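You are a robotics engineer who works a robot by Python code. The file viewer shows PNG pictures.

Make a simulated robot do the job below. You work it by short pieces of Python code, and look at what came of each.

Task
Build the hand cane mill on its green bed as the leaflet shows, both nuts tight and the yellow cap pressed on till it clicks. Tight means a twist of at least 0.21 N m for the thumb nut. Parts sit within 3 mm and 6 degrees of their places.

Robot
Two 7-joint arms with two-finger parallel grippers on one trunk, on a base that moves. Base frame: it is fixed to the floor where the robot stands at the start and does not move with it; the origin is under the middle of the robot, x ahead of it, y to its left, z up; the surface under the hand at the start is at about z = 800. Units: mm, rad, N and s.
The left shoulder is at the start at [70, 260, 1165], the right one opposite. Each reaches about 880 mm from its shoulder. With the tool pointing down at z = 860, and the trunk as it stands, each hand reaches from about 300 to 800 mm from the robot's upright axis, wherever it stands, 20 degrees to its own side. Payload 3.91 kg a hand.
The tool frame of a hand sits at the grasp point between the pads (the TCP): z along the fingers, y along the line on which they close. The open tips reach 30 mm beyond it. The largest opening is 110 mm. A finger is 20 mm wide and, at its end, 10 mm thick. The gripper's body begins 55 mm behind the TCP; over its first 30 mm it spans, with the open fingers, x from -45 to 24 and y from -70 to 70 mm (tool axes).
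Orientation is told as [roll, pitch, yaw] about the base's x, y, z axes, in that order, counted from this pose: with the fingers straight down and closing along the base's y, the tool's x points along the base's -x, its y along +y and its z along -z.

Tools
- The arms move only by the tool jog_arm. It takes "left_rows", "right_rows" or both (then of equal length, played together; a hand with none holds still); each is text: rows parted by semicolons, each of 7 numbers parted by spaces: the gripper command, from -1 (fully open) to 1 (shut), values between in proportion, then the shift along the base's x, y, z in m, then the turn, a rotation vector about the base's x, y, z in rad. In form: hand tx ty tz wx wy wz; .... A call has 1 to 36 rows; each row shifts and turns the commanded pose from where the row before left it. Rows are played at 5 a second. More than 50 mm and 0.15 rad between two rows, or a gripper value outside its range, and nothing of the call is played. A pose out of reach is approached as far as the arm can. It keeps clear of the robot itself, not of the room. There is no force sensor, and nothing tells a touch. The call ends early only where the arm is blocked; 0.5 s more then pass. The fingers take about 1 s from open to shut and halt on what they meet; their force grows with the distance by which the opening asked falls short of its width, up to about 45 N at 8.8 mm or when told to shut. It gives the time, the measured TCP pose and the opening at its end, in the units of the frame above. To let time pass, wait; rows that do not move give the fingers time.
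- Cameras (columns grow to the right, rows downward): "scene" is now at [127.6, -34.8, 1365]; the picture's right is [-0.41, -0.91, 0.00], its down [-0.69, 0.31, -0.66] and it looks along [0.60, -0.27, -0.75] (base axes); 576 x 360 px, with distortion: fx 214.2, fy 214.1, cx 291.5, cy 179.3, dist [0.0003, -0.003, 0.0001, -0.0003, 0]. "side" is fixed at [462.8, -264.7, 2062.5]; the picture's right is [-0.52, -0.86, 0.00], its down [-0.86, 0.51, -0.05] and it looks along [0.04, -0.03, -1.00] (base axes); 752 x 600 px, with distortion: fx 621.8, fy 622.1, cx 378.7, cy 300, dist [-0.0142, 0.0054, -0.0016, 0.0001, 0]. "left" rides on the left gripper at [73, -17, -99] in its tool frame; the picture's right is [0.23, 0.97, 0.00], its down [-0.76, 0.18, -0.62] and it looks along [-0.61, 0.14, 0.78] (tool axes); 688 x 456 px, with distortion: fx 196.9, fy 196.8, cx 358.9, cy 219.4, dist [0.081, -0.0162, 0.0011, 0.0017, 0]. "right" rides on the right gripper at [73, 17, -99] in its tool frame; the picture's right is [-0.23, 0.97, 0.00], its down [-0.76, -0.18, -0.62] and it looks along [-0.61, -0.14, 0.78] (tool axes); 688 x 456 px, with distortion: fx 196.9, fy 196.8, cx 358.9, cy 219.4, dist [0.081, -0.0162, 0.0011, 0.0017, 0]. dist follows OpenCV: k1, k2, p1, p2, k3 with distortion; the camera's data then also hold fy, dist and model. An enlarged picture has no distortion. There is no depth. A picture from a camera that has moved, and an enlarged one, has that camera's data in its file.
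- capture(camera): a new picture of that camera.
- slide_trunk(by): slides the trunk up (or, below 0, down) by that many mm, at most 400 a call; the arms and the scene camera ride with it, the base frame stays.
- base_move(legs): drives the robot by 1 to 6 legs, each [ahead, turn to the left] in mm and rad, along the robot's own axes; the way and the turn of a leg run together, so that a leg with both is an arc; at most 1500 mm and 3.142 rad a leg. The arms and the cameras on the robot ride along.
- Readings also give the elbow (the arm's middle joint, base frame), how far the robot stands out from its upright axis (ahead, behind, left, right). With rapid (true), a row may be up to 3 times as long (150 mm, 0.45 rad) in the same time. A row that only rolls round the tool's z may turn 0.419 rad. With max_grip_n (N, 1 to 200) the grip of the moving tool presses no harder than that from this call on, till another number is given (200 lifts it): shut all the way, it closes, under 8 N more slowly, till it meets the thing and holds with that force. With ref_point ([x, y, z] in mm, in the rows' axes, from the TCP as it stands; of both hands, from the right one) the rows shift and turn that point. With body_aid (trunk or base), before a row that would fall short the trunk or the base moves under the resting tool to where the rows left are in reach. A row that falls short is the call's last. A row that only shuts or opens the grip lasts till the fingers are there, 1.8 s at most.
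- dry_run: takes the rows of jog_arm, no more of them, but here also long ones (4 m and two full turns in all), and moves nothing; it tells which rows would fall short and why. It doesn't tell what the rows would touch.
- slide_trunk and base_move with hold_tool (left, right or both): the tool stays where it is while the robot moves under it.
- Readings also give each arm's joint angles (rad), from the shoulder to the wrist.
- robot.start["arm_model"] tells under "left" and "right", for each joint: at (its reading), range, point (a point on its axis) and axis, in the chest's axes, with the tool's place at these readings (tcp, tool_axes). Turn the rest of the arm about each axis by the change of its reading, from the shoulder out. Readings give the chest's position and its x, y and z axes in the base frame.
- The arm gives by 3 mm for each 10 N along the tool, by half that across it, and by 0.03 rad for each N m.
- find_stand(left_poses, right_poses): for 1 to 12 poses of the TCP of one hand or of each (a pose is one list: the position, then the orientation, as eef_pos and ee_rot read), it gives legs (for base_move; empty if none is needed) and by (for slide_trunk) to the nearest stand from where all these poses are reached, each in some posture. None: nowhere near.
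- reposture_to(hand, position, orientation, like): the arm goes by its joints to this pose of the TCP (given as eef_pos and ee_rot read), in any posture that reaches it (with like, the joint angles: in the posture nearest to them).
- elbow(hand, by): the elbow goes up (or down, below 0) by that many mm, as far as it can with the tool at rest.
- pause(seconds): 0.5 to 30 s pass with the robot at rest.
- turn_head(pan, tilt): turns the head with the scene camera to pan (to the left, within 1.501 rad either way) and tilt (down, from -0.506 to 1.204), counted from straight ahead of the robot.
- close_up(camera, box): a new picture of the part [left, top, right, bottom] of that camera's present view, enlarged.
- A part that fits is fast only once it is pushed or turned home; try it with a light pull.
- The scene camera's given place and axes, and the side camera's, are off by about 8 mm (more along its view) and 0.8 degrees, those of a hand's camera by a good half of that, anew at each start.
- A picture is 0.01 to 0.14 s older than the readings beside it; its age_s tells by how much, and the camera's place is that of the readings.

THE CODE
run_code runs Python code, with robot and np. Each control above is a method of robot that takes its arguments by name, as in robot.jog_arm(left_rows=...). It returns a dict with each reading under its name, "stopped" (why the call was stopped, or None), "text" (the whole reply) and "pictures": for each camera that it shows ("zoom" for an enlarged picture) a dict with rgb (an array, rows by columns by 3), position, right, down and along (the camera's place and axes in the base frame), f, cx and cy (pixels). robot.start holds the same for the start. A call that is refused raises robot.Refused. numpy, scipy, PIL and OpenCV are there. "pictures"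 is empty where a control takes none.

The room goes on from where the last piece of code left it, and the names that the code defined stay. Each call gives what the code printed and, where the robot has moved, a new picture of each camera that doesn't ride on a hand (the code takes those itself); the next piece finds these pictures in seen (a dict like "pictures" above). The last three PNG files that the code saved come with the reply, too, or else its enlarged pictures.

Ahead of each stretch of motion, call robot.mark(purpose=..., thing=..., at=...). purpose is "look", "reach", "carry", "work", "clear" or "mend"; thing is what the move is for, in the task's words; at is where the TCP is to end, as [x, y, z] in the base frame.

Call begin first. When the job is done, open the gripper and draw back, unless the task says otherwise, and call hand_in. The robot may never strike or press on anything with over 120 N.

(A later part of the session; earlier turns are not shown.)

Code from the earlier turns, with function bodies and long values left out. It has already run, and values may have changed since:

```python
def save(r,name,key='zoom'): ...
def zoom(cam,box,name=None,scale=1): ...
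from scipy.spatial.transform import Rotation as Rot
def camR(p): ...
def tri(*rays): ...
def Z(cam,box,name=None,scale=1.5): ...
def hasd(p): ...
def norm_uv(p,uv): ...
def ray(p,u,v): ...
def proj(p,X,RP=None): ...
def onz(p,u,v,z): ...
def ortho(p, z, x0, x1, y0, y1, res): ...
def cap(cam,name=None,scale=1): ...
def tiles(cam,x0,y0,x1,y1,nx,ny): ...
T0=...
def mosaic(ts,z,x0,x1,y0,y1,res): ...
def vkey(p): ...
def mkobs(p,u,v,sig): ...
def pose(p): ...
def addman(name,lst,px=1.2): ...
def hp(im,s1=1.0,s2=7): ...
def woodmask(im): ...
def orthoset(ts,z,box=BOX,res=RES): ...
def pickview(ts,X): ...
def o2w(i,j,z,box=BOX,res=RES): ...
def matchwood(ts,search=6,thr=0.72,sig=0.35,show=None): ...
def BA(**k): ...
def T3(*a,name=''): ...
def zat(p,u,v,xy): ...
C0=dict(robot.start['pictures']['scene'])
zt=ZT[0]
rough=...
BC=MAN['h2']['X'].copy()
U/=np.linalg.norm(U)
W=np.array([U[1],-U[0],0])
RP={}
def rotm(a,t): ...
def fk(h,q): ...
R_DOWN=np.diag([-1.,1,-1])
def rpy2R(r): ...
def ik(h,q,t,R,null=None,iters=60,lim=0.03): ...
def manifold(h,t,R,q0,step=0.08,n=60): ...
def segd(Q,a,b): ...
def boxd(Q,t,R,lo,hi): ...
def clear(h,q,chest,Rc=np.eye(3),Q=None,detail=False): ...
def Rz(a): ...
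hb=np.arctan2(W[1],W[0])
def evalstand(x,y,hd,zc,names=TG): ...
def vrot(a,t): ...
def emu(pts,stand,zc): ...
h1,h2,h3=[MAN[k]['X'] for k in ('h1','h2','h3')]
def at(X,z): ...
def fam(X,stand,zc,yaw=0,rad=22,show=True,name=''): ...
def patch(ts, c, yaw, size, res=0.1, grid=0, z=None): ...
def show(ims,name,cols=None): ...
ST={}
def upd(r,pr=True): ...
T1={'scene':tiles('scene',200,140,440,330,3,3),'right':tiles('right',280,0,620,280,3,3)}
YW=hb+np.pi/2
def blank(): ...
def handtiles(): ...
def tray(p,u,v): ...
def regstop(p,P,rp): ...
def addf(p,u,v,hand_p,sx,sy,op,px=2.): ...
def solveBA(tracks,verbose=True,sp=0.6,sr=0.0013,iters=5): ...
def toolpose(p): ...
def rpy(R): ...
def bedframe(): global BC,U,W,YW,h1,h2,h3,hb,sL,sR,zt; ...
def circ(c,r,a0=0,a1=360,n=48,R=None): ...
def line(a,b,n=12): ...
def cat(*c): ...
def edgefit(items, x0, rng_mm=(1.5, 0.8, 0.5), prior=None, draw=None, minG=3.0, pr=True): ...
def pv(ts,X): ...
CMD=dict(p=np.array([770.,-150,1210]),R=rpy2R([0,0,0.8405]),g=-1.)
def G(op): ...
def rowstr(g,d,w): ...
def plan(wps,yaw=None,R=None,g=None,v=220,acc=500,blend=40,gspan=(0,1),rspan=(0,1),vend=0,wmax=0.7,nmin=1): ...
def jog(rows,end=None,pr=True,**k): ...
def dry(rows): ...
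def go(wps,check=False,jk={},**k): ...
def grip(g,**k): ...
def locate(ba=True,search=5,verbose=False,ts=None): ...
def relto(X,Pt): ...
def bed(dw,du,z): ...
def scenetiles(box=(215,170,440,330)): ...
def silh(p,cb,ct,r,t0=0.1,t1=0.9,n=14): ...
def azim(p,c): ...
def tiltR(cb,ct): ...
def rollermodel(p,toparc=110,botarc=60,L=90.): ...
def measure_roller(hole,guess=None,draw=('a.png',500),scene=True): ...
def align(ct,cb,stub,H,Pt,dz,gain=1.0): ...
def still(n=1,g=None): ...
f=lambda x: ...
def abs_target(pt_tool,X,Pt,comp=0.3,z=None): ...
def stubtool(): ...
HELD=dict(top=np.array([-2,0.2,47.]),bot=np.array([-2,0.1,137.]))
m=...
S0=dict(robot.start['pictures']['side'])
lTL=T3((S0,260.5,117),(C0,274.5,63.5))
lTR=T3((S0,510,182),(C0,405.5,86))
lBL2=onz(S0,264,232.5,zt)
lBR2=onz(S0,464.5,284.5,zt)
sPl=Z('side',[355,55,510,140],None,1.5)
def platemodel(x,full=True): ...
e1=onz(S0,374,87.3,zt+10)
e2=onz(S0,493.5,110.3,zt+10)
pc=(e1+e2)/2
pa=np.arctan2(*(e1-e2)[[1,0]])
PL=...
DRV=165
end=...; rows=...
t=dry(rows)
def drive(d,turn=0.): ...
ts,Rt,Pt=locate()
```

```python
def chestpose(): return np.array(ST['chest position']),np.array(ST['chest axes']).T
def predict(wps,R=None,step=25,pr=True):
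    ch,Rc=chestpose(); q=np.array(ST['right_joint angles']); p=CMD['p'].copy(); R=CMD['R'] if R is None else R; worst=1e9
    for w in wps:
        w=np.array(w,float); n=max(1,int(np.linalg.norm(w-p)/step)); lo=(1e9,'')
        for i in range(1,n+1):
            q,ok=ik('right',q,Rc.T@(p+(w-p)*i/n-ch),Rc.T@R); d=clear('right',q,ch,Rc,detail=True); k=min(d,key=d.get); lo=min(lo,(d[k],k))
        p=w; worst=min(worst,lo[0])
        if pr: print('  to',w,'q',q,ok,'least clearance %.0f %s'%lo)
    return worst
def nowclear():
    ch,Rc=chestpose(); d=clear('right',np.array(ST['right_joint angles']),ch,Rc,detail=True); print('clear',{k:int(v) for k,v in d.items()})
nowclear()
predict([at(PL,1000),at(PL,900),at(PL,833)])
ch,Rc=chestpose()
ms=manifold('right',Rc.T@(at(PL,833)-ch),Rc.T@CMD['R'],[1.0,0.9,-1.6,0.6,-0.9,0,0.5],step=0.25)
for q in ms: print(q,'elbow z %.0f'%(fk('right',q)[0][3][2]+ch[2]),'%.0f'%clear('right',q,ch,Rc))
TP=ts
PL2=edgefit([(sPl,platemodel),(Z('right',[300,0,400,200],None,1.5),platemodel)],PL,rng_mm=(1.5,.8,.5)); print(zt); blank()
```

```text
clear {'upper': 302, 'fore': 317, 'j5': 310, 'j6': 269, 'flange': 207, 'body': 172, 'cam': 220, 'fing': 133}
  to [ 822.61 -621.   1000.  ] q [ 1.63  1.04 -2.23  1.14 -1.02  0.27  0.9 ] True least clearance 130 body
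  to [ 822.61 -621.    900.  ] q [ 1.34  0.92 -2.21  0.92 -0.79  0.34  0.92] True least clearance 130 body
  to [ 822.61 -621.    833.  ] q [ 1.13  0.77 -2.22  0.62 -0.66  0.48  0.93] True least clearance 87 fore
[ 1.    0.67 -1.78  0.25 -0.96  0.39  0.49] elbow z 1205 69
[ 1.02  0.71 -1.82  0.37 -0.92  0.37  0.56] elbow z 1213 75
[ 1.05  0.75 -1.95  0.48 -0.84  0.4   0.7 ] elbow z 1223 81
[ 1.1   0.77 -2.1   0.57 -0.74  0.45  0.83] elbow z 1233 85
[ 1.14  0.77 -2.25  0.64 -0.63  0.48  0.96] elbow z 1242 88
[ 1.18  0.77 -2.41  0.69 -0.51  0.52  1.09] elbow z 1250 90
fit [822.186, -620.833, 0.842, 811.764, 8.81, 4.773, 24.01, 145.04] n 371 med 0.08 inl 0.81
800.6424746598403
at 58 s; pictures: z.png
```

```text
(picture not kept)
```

```python
PL=PL2
rows,end=plan([at(PL,1060),at(PL,850)],v=220,acc=300,blend=30); CMD.update(end)
rows2,end=plan([at(PL,833.5)],v=35,acc=150)
t=dry(rows+rows2); assert 'every row' in t
jog(rows+rows2+still(1),end); nowclear()
ts,Rt,Pt=locate()
hz=Z('right',[260,0,460,230],'a.png',1.5)
def plate_in(p,x0,holes=(0,1,3),draw=None,ylen=(-140,35)):
    def f(x):
        R=Rot.from_euler('ZYX',[x[2],x[4],x[5]]).as_matrix(); c=np.array([x[0],x[1],x[3]]); a=R[:,0]; b=R[:,1]; cs=[]
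        for i in holes:
            d,r=[(0,8.8),(-54,8.8),(54,8.8),(-125,4.8),(125,4.8)][i]; cs.append(circ(c+a*d,r,n=30,R=R))
        for s in (1,-1): cs.append(line(c+a*ylen[0]+s*b*24,c+a*ylen[1]+s*b*24,30))
        return cat(*cs)
    return f
x0=[PL[0],PL[1],PL[2],PL[3],0,0]
x=edgefit([(hz,plate_in(hz,x0,holes=(0,1,2),ylen=(-100,-20)))],x0,prior=[9,9,9,9,.01,.01],draw=('b.png',800))
print('plate in tool',Rt.T@(x[[0,1,3]]-Pt),'yaw diff',x[2]-rpy(Rt)[2])
```

```text
dry: every row is in reach
t 61.5 pos [826.9, -622.3, 831.4] rot [-0.001, 0.003, 0.843] open 71.7 q [1.108, 0.766, -2.147, 0.586, -0.71, 0.457, 0.867] base [334.0, 1.3, 0.006] chest [333.9, -0.4, 1379.1] stopped None
["right joints allow a turn about the tool's z of: [2.443, -4.189]"]
   cmd [ 822.19 -620.83  833.5 ] read-cmd [ 4.71 -1.47 -2.1 ] rot err mrad [-2.9   1.25  1.07]
clear {'upper': 104, 'fore': 85, 'j5': 110, 'j6': 152, 'flange': 164, 'body': 177, 'cam': 183, 'fing': 207}
right matches 2 median off [ 0.42 -1.26 -0.04]
tool by camera [ 825.71 -622.42  831.6 ] rpy mrad [ -1.07   2.83 842.24] | minus cmd [ 3.53 -1.59 -1.9 ] [-2.82  1.08  0.31]
fit [822.035, -620.912, 0.845, 811.91, -0.005, -0.003] n 123 med 0.03 inl 0.99
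plate in tool [ 1.27  3.77 19.68] yaw diff 0.0027785834946723043
at 62 s; pictures: scene, side, a.png, b.png
```

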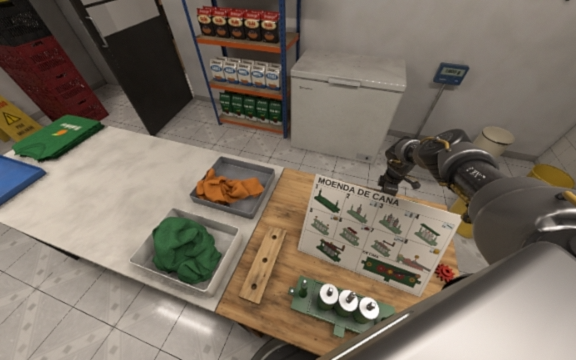

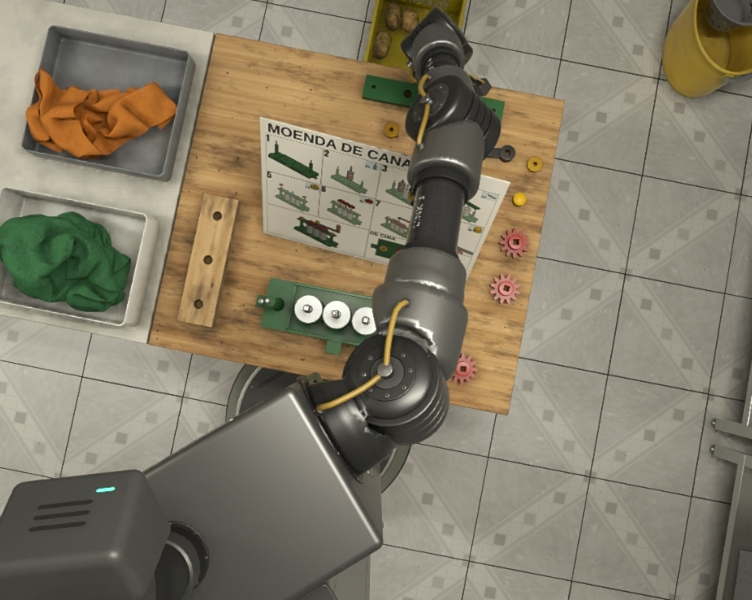

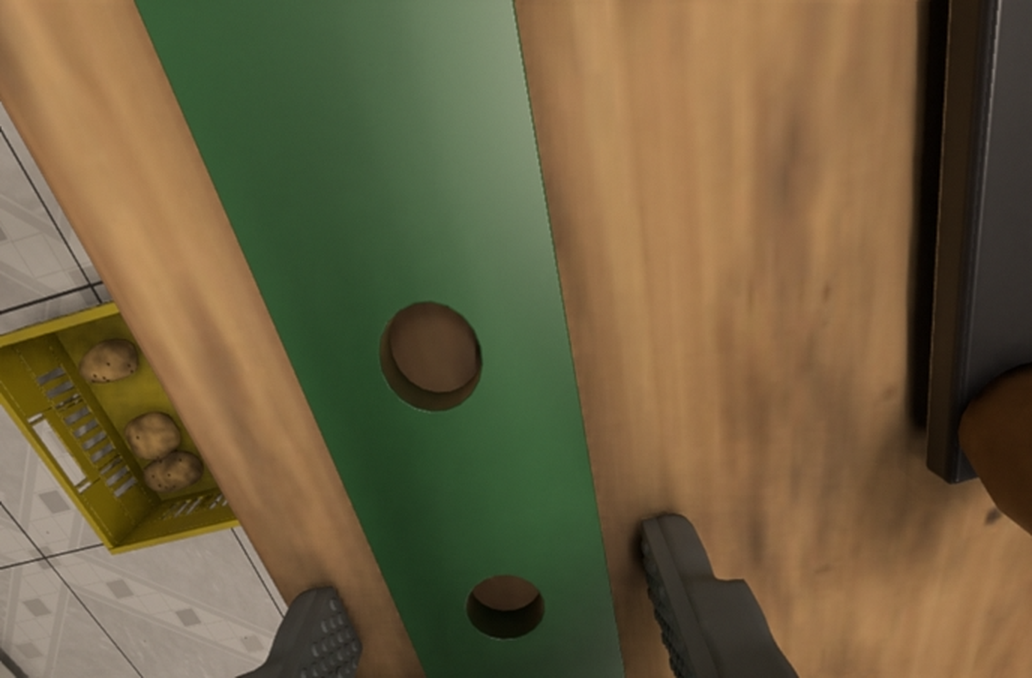

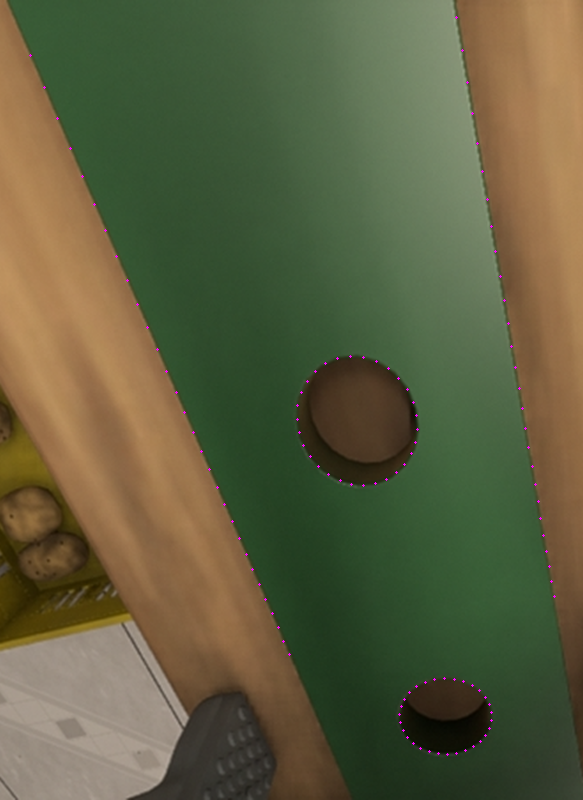

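```python
CMD['p']=CMD['p']+[3.5,-1.0,-0.7]   # bookkeeping only: the body has swung forward again after the drive
rows,end=plan([np.r_[x[0],x[1],833.2]],v=12,acc=60,g=G(56),nmin=3); jog(rows,end)
grip(1.0)
hz=Z('right',[260,0,460,230],None,1.5); regstop(hz,ST['right_eef_pos'],ST['right_ee_rot'])
Rt,Pt=toolpose(hz)
xg=edgefit([(hz,plate_in(hz,x0,holes=(0,1),ylen=(-100,-20)))],x,prior=[9,9,9,9,.01,.01],rng_mm=(2.5,1.2,.5),draw=('b.png',600))
print('plate in tool',Rt.T@(xg[[0,1,3]]-Pt),'yaw diff',xg[2]-rpy(Rt)[2])
```

```text
t 63.5 pos [823.4, -620.6, 833.0] rot [0.0, 0.002, 0.845] open 55.6 q [1.115, 0.78, -2.135, 0.62, -0.716, 0.433, 0.867] base [334.0, 1.3, 0.006] chest [333.9, -0.5, 1379.1] stopped None
["right joints allow a turn about the tool's z of: [2.618, -4.189]"]
   cmd [ 822.04 -620.91  833.2 ] read-cmd [ 1.36  0.31 -0.2 ] rot err mrad [-1.49  1.33  3.07]
t 64.6 pos [822.7, -620.5, 832.5] rot [0.0, 0.003, 0.842] open 48.0 q [1.114, 0.784, -2.131, 0.625, -0.717, 0.429, 0.867] base [334.0, 1.3, 0.006] chest [333.8, -0.4, 1379.1] stopped None
["right joints allow a turn about the tool's z of: [2.618, -4.189]"]
   cmd [ 822.04 -620.91  833.2 ] read-cmd [ 0.66  0.41 -0.7 ] rot err mrad [-2.24  2.    0.07]
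fit [821.536, -621.622, 0.845, 812.671, -0.004, -0.004] n 124 med 0.05 inl 1.00
plate in tool [-0.14  0.25 20.06] yaw diff 0.0027936667155371575
at 65 s; pictures: scene, side, b.png
```

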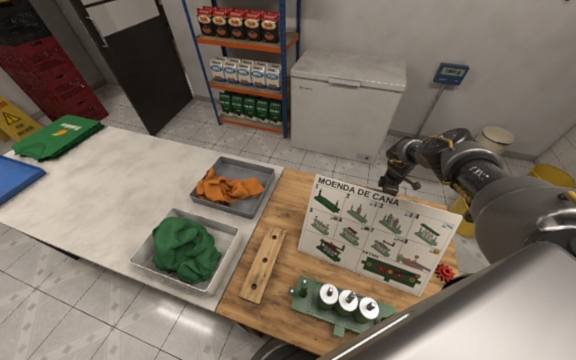

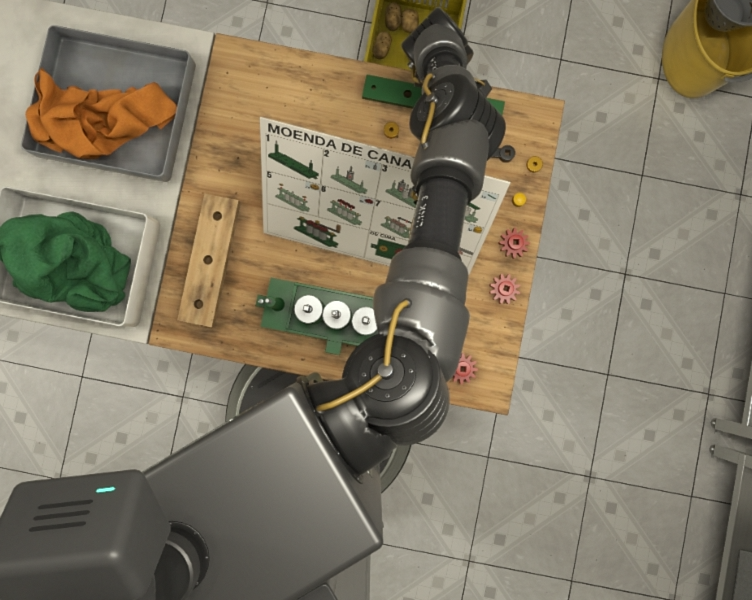

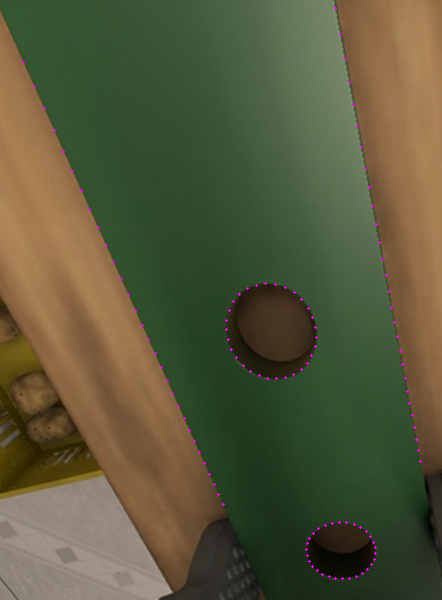

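```python
robot.mark(purpose='carry',thing='green top plate',at=[*np.round(BC[:2],1),948])
rows,end=plan([CMD['p']+[0,0,150],CMD['p']+[-15,8,305]],v=200,acc=250,blend=60)
t=dry(rows); assert 'every row' in t
jog(rows,end); cap('right','a.png',1)
def drive(d):
    b0=np.array(ST['robot x, y, heading']); ch0=np.array(ST['chest position']); p0=np.array(ST['right_eef_pos'])
    r=upd(robot.base_move(legs=[[d,0]])); b1=np.array(r['robot x, y, heading'])
    print('base moved',b1-b0,'chest',np.array(r['chest position'])-ch0,'tcp',np.array(r['right_eef_pos'])-p0)
    CMD['p']=CMD['p']+[b1[0]-b0[0],r['right_eef_pos'][1]-p0[1],0]
    return r
assert ST['right_opening']>45
drive(-194)
rows,end=plan([bed(150,-70,1135),bed(0,0,1075),bed(0,0,1030)],R=rpy2R([0,0,YW-0.002]),yaw=YW-0.002,v=200,acc=250,blend=[70,30])
t=dry(rows); assert 'every row' in t
jog(rows+still(1),end)
ts,Rt,Pt=locate(); cap('right','a.png',1.5); Z('scene',[262,195,390,290],'b.png',2);
```

```text
dry: every row is in reach
t 68.3 pos [807.4, -612.4, 1136.0] rot [0.004, 0.005, 0.842] open 48.0 q [1.981, 1.154, -2.162, 1.349, -1.403, 0.202, 0.892] base [334.0, 1.3, 0.006] chest [335.7, -2.0, 1381.5] stopped None
["right joints allow a turn about the tool's z of: [2.094, -3.84]"]
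   cmd [ 807.04 -612.91 1138.2 ] read-cmd [ 0.36  0.51 -2.2 ] rot err mrad [-1.07  6.31  0.06]
t 70.5 pos [611.0, -611.6, 1136.5] rot [0.002, 0.003, 0.842] open 48.0 q [1.983, 1.154, -2.161, 1.351, -1.405, 0.202, 0.894] base [137.1, 0.3, 0.002] chest [137.8, -1.4, 1380.9] stopped None
base moved [-196.9   -1.    -0. ] chest [-197.9    0.6   -0.6] tcp [-196.4    0.8    0.5]
dry: every row is in reach
t 74.8 pos [534.6, -231.0, 1028.7] rot [0.001, 0.004, 0.844] open 48.0 q [1.637, 0.576, -2.054, 2.206, -1.175, -0.209, 2.3] base [137.3, 0.3, 0.002] chest [139.3, -0.5, 1381.1] stopped None
["right joints allow a turn about the tool's z of: [0.698, -5.236]"]
   cmd [ 535.12 -230.03 1030.  ] read-cmd [-0.52 -0.97 -1.3 ] rot err mrad [-2.32  3.41  2.68]
right matches 8 median off [ 0.45 -1.51 -0.03]
tool by camera [ 534.42 -230.81 1028.6 ] rpy mrad [  0.67   4.6  843.6 ] | minus cmd [-0.7  -0.77 -1.4 ] [-2.99  3.56  2.27]
at 75 s; pictures: scene, side, a.png, b.png
```

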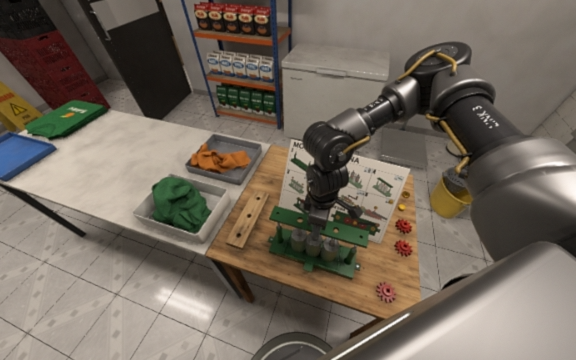

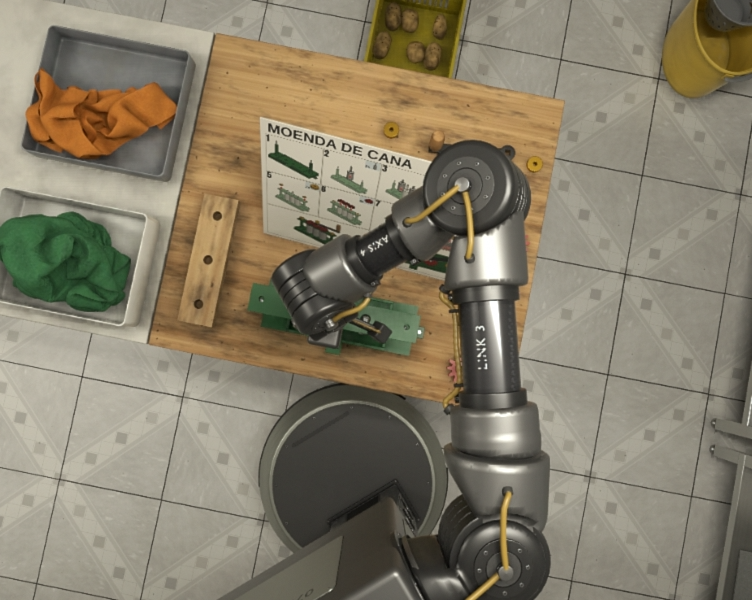

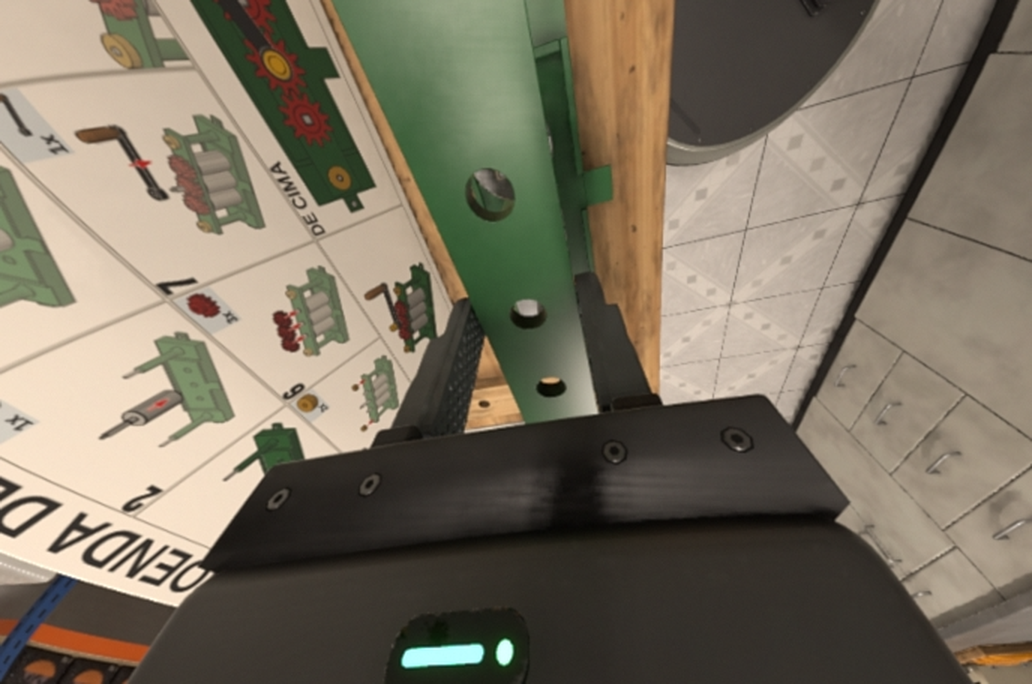

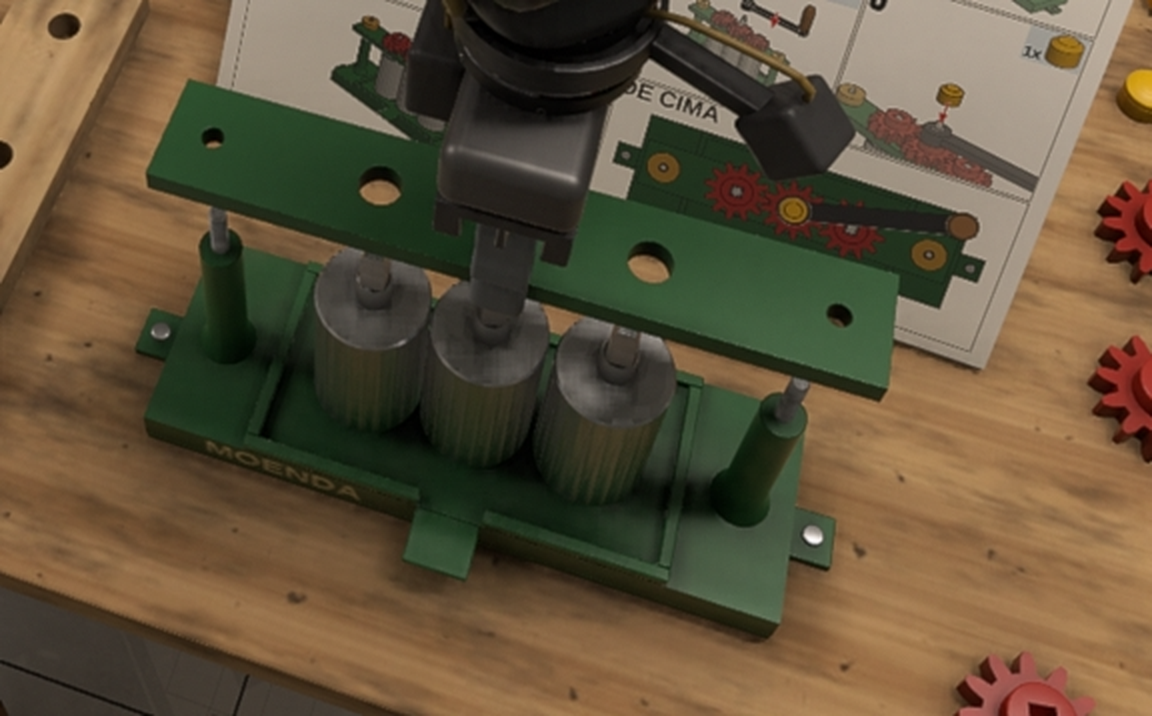

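```python
def platef(holes,edges=(),ends=(),front=False):
    def f(x):
        R=Rot.from_euler('ZYX',[x[2],x[4],x[5]]).as_matrix(); c=np.array([x[0],x[1],x[3]]); a=R[:,0]; b=R[:,1]; cs=[]
        for d in holes: cs.append(circ(c+a*d,8.8 if abs(d)<100 else 4.78,n=24,R=R))
        for s,l0,l1 in edges: cs.append(line(c+a*l0+s*b*24,c+a*l1+s*b*24,16))
        for s in ends: cs.append(line(c+a*145*s-b*20,c+a*145*s+b*20,10))
        return cat(*cs)
    return f
def measure_plate(x0=None,draw=('a.png',700,2),sidev=True):
    ts,Rt,Pt=locate(); S=scenetiles(); matchwood(S,sig=0.3); BA(verbose=False,iters=3); bedframe()
    hz=Z('right',[250,0,450,270],None,1.5); Rt,Pt=toolpose(hz)
    c=Pt+Rt@HELD['c']; e=Rot.from_matrix(Rt@HELD['R']).as_euler('ZYX'); x0=[c[0],c[1],e[0],c[2],e[1],e[2]]
    Sf=cap('scene'); u,v=proj(Sf,c)[0]; sz=Z('scene',[int(u-58),int(v-36),int(u+58),int(v+36)],None,2)
    dz=Z('side',[240,265,430,365],None,1.5)
    items=[(hz,platef((-54,) if c[2]<990 else (0,-54,54),[(1,-85,-25),(-1,-85,-25)])),(sz,platef((125,-125,54,-54) if c[2]>965 else (),[(-1,60,140),(-1,-140,-90),(1,50,140),(1,-140,-50)],(1,-1)))]
    if sidev: items.append((dz,platef((125,-125) if c[2]>965 else (),[(-1,115,142),(1,100,142),(-1,-142,-110),(1,-142,-110)],(1,-1))))
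    x=edgefit(items,x0,rng_mm=(2,1,.5),draw=draw)
    R=Rot.from_euler('ZYX',[x[2],x[4],x[5]]).as_matrix(); c=x[[0,1,3]]; HELD['c']=Rt.T@(c-Pt); HELD['R']=Rt.T@R
    print('held',HELD['c'],'plate tilt mrad',x[4:]*1e3,'yaw-bed mrad %.1f'%((x[2]-YW)*1e3),'top z %.1f'%c[2])
    for nm,d,s in (('L',125,sL),('C',0,BC),('R',-125,sR)):
        e=c+R@[d,0,-11]-s; print('  ',nm,'off w,u %.2f %.2f'%(e@W,e@U),'bottom z %.1f'%(e[2]+s[2]))
    return x,Rt,Pt
HELD=dict(c=np.array([-0.14,0.25,20.06]),R=R_DOWN.T@Rz(0.002))
mp=measure_plate()
print(sL,sR,np.linalg.norm(sL-sR),(sL-BC)@W,(sR-BC)@W,(sL-BC)@U,(sR-BC)@U)
```

```text
right matches 8 median off [ 0.13 -0.12 -0.03]
tool by camera [ 534.4  -230.77 1028.51] rpy mrad [  0.71   4.83 843.14] | minus cmd [-0.71 -0.73 -1.49] [-3.13  3.75  1.82]
scene matches 91 median off [-0.01 -0.01 -0.03]
fit [534.4, -230.513, 0.844, 1007.623, 0.002, 0.003] n 415 med 0.10 inl 0.80
held [-0.29  0.16 20.89] plate tilt mrad [1.63 2.67] yaw-bed mrad 0.3 top z 1007.6
   L off w,u -0.09 -0.76 bottom z 996.4
   C off w,u -0.28 -0.83 bottom z 996.6
   R off w,u 0.00 -1.00 bottom z 996.8
[ 618.03 -136.62  947.65] [ 451.94 -323.14  948.24] 249.7577221941906 -0.22313967227191733 -0.24211278649149426 124.93183146594883 -124.82518593291047
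at 75 s; pictures: a.png
```

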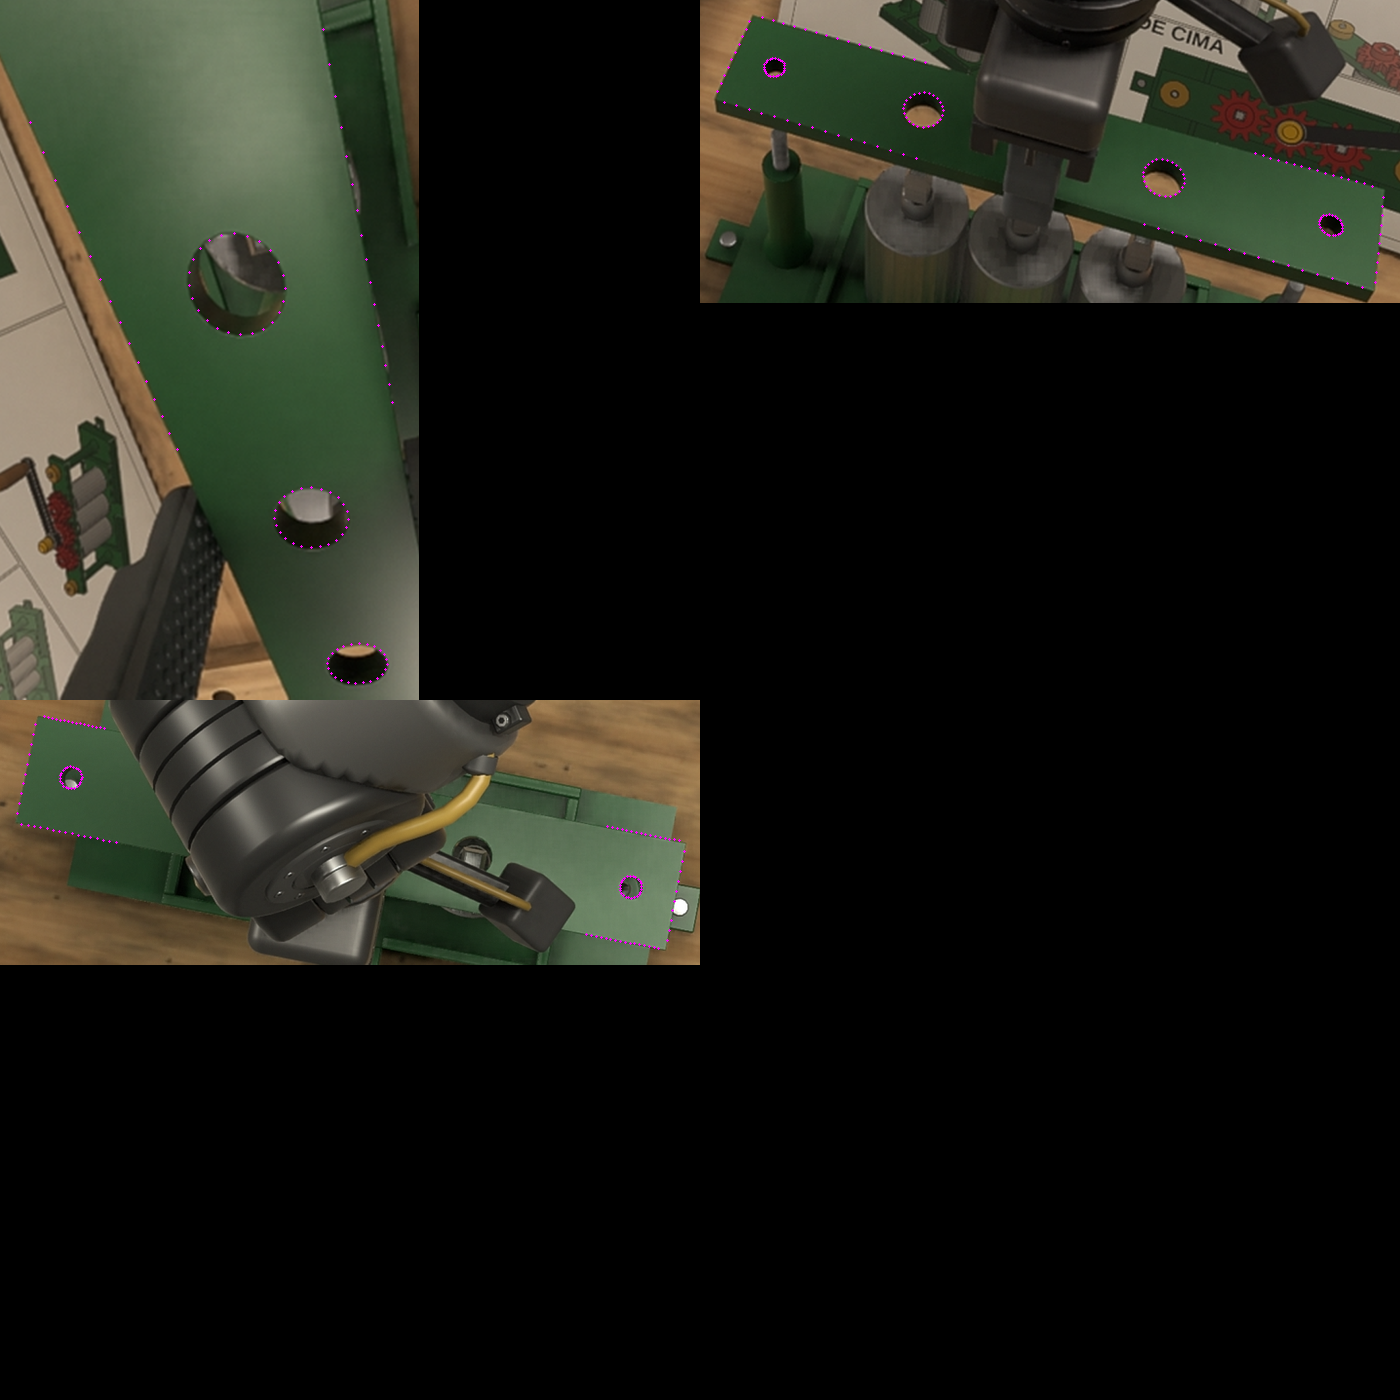

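```python
t=CMD['p']+0.8*U+0.3*W
rows,end=plan([t+[0,0,-8],t+[0,0,-41]],v=25,acc=80,blend=3); jog(rows+still(1),end)
mp=measure_plate(draw=('a.png',500,3))
```

```text
t 77.1 pos [534.2, -231.0, 987.8] rot [0.002, 0.006, 0.843] open 48.0 q [1.539, 0.569, -2.073, 2.126, -1.134, -0.286, 2.229] base [137.3, 0.3, 0.002] chest [139.4, -0.8, 1381.1] stopped None
["right joints allow a turn about the tool's z of: [0.698, -5.236]"]
   cmd [ 535.87 -229.64  989.  ] read-cmd [-1.67 -1.36 -1.2 ] rot err mrad [-3.14  5.49  1.67]
right matches 9 median off [-0.4  -0.61 -0.07]
tool by camera [ 535.03 -231.23  987.64] rpy mrad [  0.49   5.67 841.66] | minus cmd [-0.84 -1.6  -1.36] [-3.9   4.15  0.34]
scene matches 92 median off [ 0.07 -0.03 -0.03]
fit [535.019, -231.197, 0.843, 967.009, 0.002, 0.005] n 367 med 0.07 inl 0.88
held [-0.14  0.04 20.65] plate tilt mrad [1.81 4.83] yaw-bed mrad -0.5 top z 967.0
   L off w,u 0.92 -0.87 bottom z 955.8
   C off w,u 0.64 -0.93 bottom z 956.0
   R off w,u 0.82 -1.10 bottom z 956.2
at 77 s; pictures: scene, side, a.png
```

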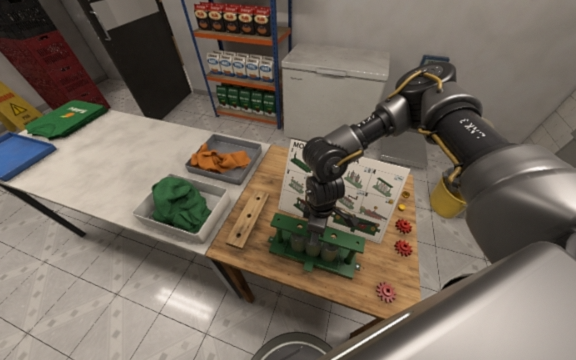

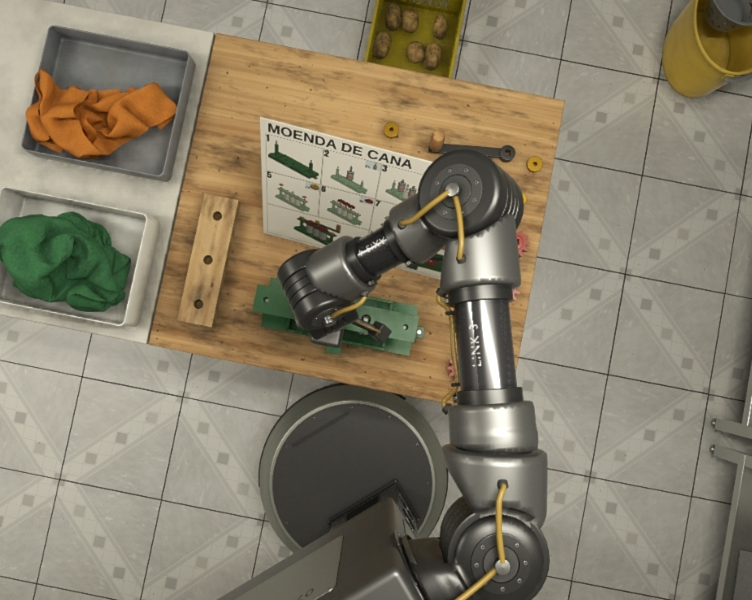

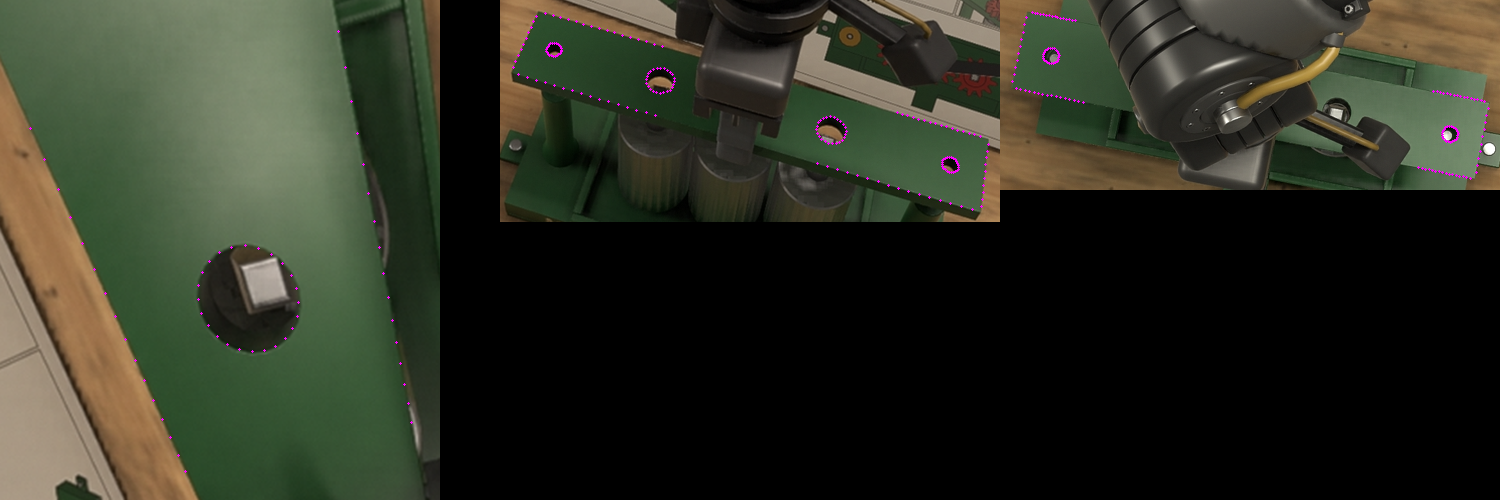

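```python
t=CMD['p']+[0,1.1,0]
rows,end=plan([t+[0,0,-2],t+[0,0,-14]],v=10,acc=60,blend=1); jog(rows,end)
mp=measure_plate(draw=('a.png',500,3))
```

```text
t 78.9 pos [535.7, -229.3, 974.1] rot [0.002, 0.006, 0.843] open 48.0 q [1.506, 0.56, -2.077, 2.094, -1.121, -0.305, 2.206] base [137.3, 0.3, 0.002] chest [139.4, -0.8, 1381.1] stopped None
["right joints allow a turn about the tool's z of: [0.698, -5.236]"]
   cmd [ 535.87 -228.54  975.  ] read-cmd [-0.17 -0.76 -0.9 ] rot err mrad [-3.14  5.49  1.67]
right matches 8 median off [ 1.25  0.41 -0.07]
tool by camera [ 535.74 -229.29  974.65] rpy mrad [  2.1    5.65 842.37] | minus cmd [-0.13 -0.75 -0.35] [-2.81  5.33  1.04]
scene matches 92 median off [ 0.02  0.05 -0.03]
fit [535.697, -229.18, 0.843, 953.684, 0.002, 0.003] n 224 med 0.08 inl 0.94
held [-0.17  0.06 20.97] plate tilt mrad [1.63 3.  ] yaw-bed mrad 0.0 top z 953.7
   L off w,u 0.05 1.09 bottom z 942.5
   C off w,u -0.17 1.02 bottom z 942.7
   R off w,u 0.07 0.85 bottom z 942.9
at 79 s; pictures: scene, side, a.png
```

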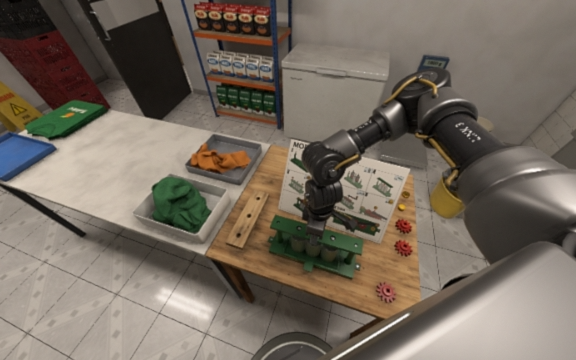

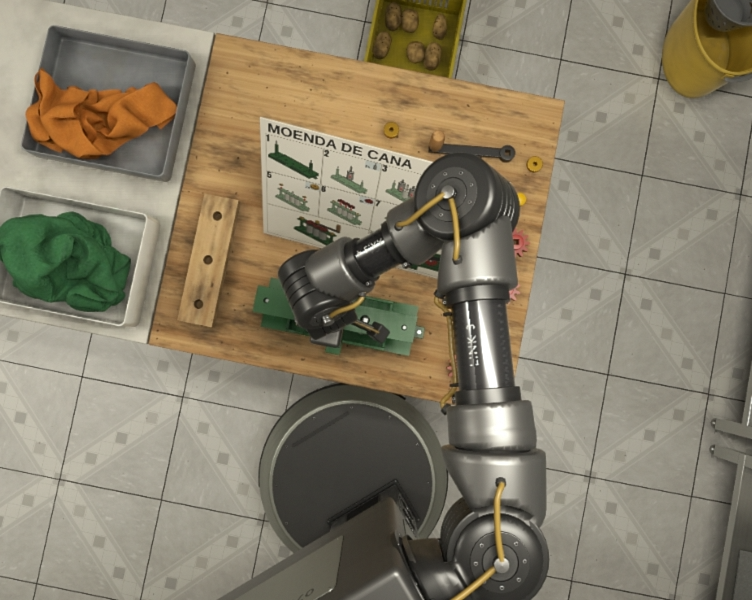

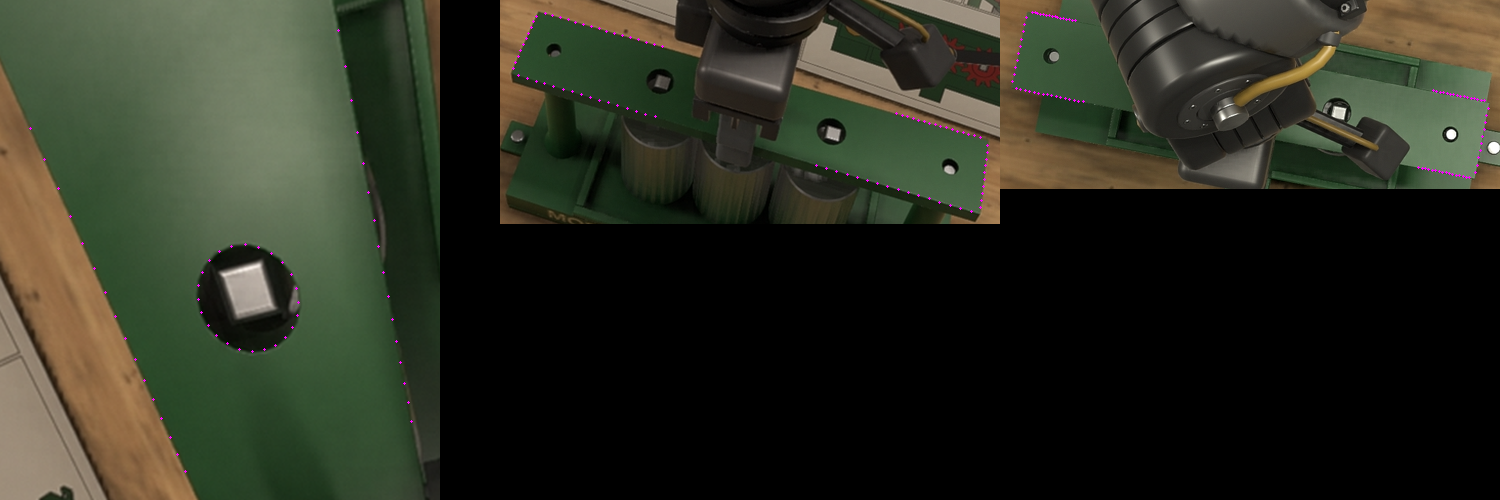

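```python
t=CMD['p']-0.6*U
rows,end=plan([t+[0,0,-3],t+[0,0,-27.5]],v=16,acc=60,blend=1); jog(rows,end)
mp=measure_plate(draw=('a.png',500,3))
```

```text
t 81.1 pos [535.7, -231.1, 947.0] rot [0.0, 0.001, 0.844] open 47.9 q [1.45, 0.555, -2.101, 2.035, -1.07, -0.347, 2.149] base [137.3, 0.3, 0.002] chest [138.1, -0.0, 1381.0] stopped None
["right joints allow a turn about the tool's z of: [0.873, -5.236]"]
   cmd [ 535.47 -228.99  947.5 ] read-cmd [ 0.23 -2.11 -0.5 ] rot err mrad [-0.75  0.67  2.68]
right matches 8 median off [-0.01  0.11 -0.07]
tool by camera [ 535.19 -230.71  947.93] rpy mrad [  0.56   2.22 841.14] | minus cmd [-0.28 -1.73  0.43] [-1.28  1.9  -0.18]
scene matches 95 median off [ 0.04  0.04 -0.03]
fit [535.306, -230.563, 0.842, 927.517, 0.0, 0.008] n 214 med 0.07 inl 0.90
held [-0.24  0.01 20.44] plate tilt mrad [0.19 7.72] yaw-bed mrad -1.0 top z 927.5
   L off w,u 0.75 -0.20 bottom z 916.5
   C off w,u 0.40 -0.26 bottom z 916.5
   R off w,u 0.52 -0.43 bottom z 916.5
at 81 s; pictures: scene, side, a.png
```

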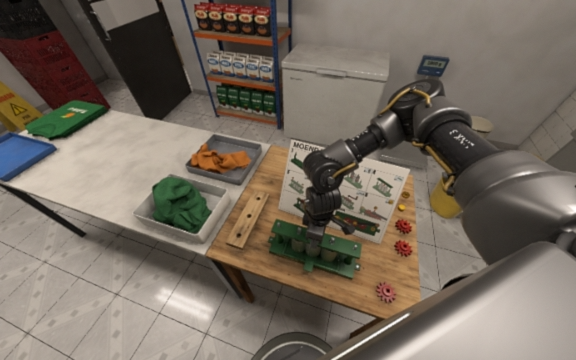

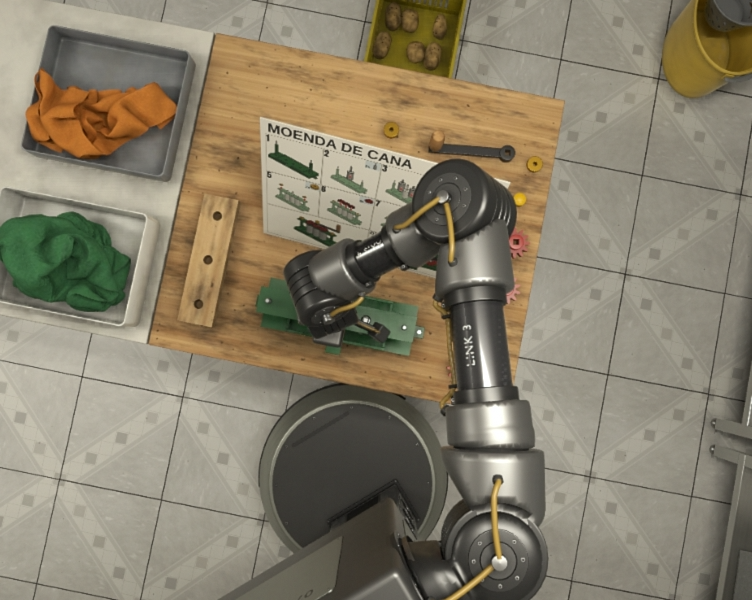

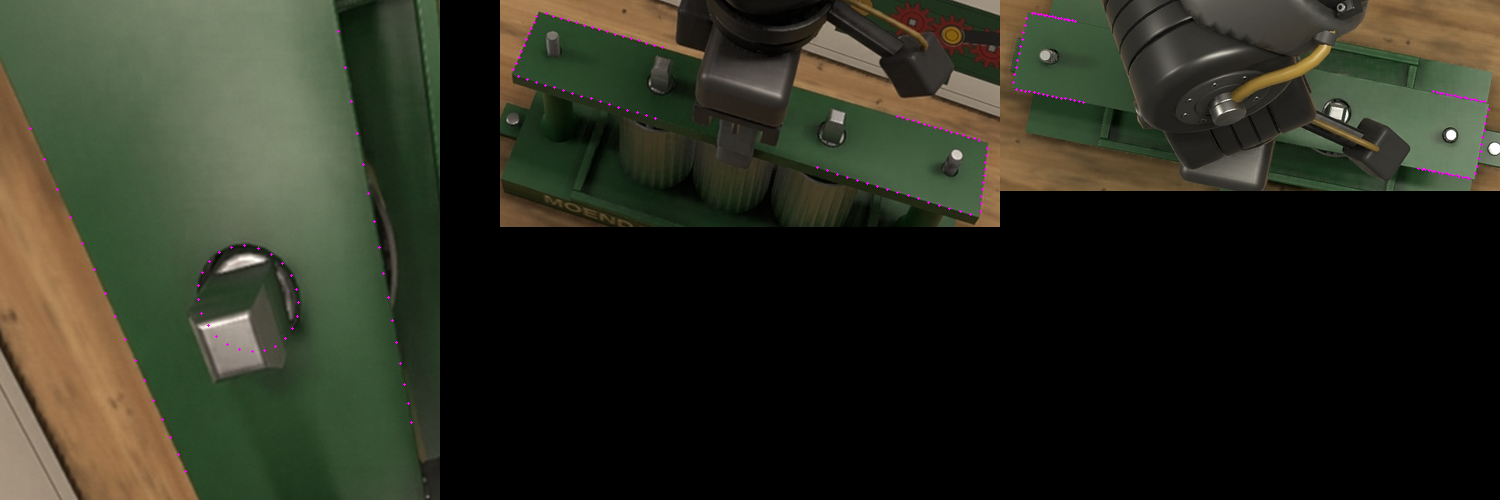

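```python
def poly(c,r,a0,n=12,k=3,R=None,sides=None):
    c=np.array(c,float); R=np.eye(3) if R is None else R; out=[]
    for i in (range(n) if sides is None else sides):
        a=a0+2*np.pi*i/n; nn=np.array([np.cos(a),np.sin(a),0]); t=np.array([-nn[1],nn[0],0]); h=r*np.tan(np.pi/n)*0.6
        out.append(line(c+R@(r*nn-h*t),c+R@(r*nn+h*t),k))
    return cat(*out)
def nutf(x): return cat(poly(x[:3],x[4],x[3]),circ(x[:3],x[5],n=16))
def sidez(X,half=62):
    u,v=proj(S0,X)[0]; return Z('side',[int(u-half),int(v-50),int(u+half),int(v+50)],None,1.5)
NUT={}
for k,views in (('nut1',(T1['right'],TP)),('nut2',(T1['right'],T0['right'],T0['scene']))):
    X=RP[k]; vs=[sidez(X)]+[pv(t_,X) for t_ in views]
    x=edgefit([(p,lambda x:circ(x[:3],x[3])) for p in vs],[*X,15],rng_mm=(2.5,1.5,1),pr=False)
    best=None
    for a0 in np.radians([0,10,20]):
        y=edgefit([(p,nutf) for p in vs],[*x[:3],a0,14.8,4.6],rng_mm=(1,.6,.4),draw=('a.png' if k=='nut1' else 'b.png',330,4))
    NUT[k]=y
print('zt',zt)
p1=sidez(RP['knob']); p2=pv(T1['right'],RP['knob']); p3=pv(TP,RP['knob']+[0,0,5]); print(proj(p3,RP['knob']))
show([patch(p,at(RP['knob'],z),hb,60,.2,10) for z in (860,875) for p in (p1,p2,p3)],'c.png',3)
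```

```text
fit [810.576, -513.16, 815.736, 0.127, 15.416, 4.345] n 156 med 0.16 inl 0.62
fit [810.609, -513.162, 815.711, 0.185, 15.375, 4.343] n 156 med 0.14 inl 0.62
fit [810.355, -512.939, 815.508, 0.205, 15.123, 4.412] n 156 med 0.19 inl 0.60
fit [601.302, -728.926, 815.967, 0.098, 15.524, 4.126] n 207 med 0.20 inl 0.61
fit [601.243, -728.866, 816.046, 0.168, 15.518, 4.136] n 207 med 0.20 inl 0.57
fit [601.292, -728.938, 815.915, 0.233, 15.57, 4.114] n 207 med 0.18 inl 0.62
zt 800.4364210273174
[[583.76  25.51]]
at 81 s; pictures: a.png, b.png, c.png
```

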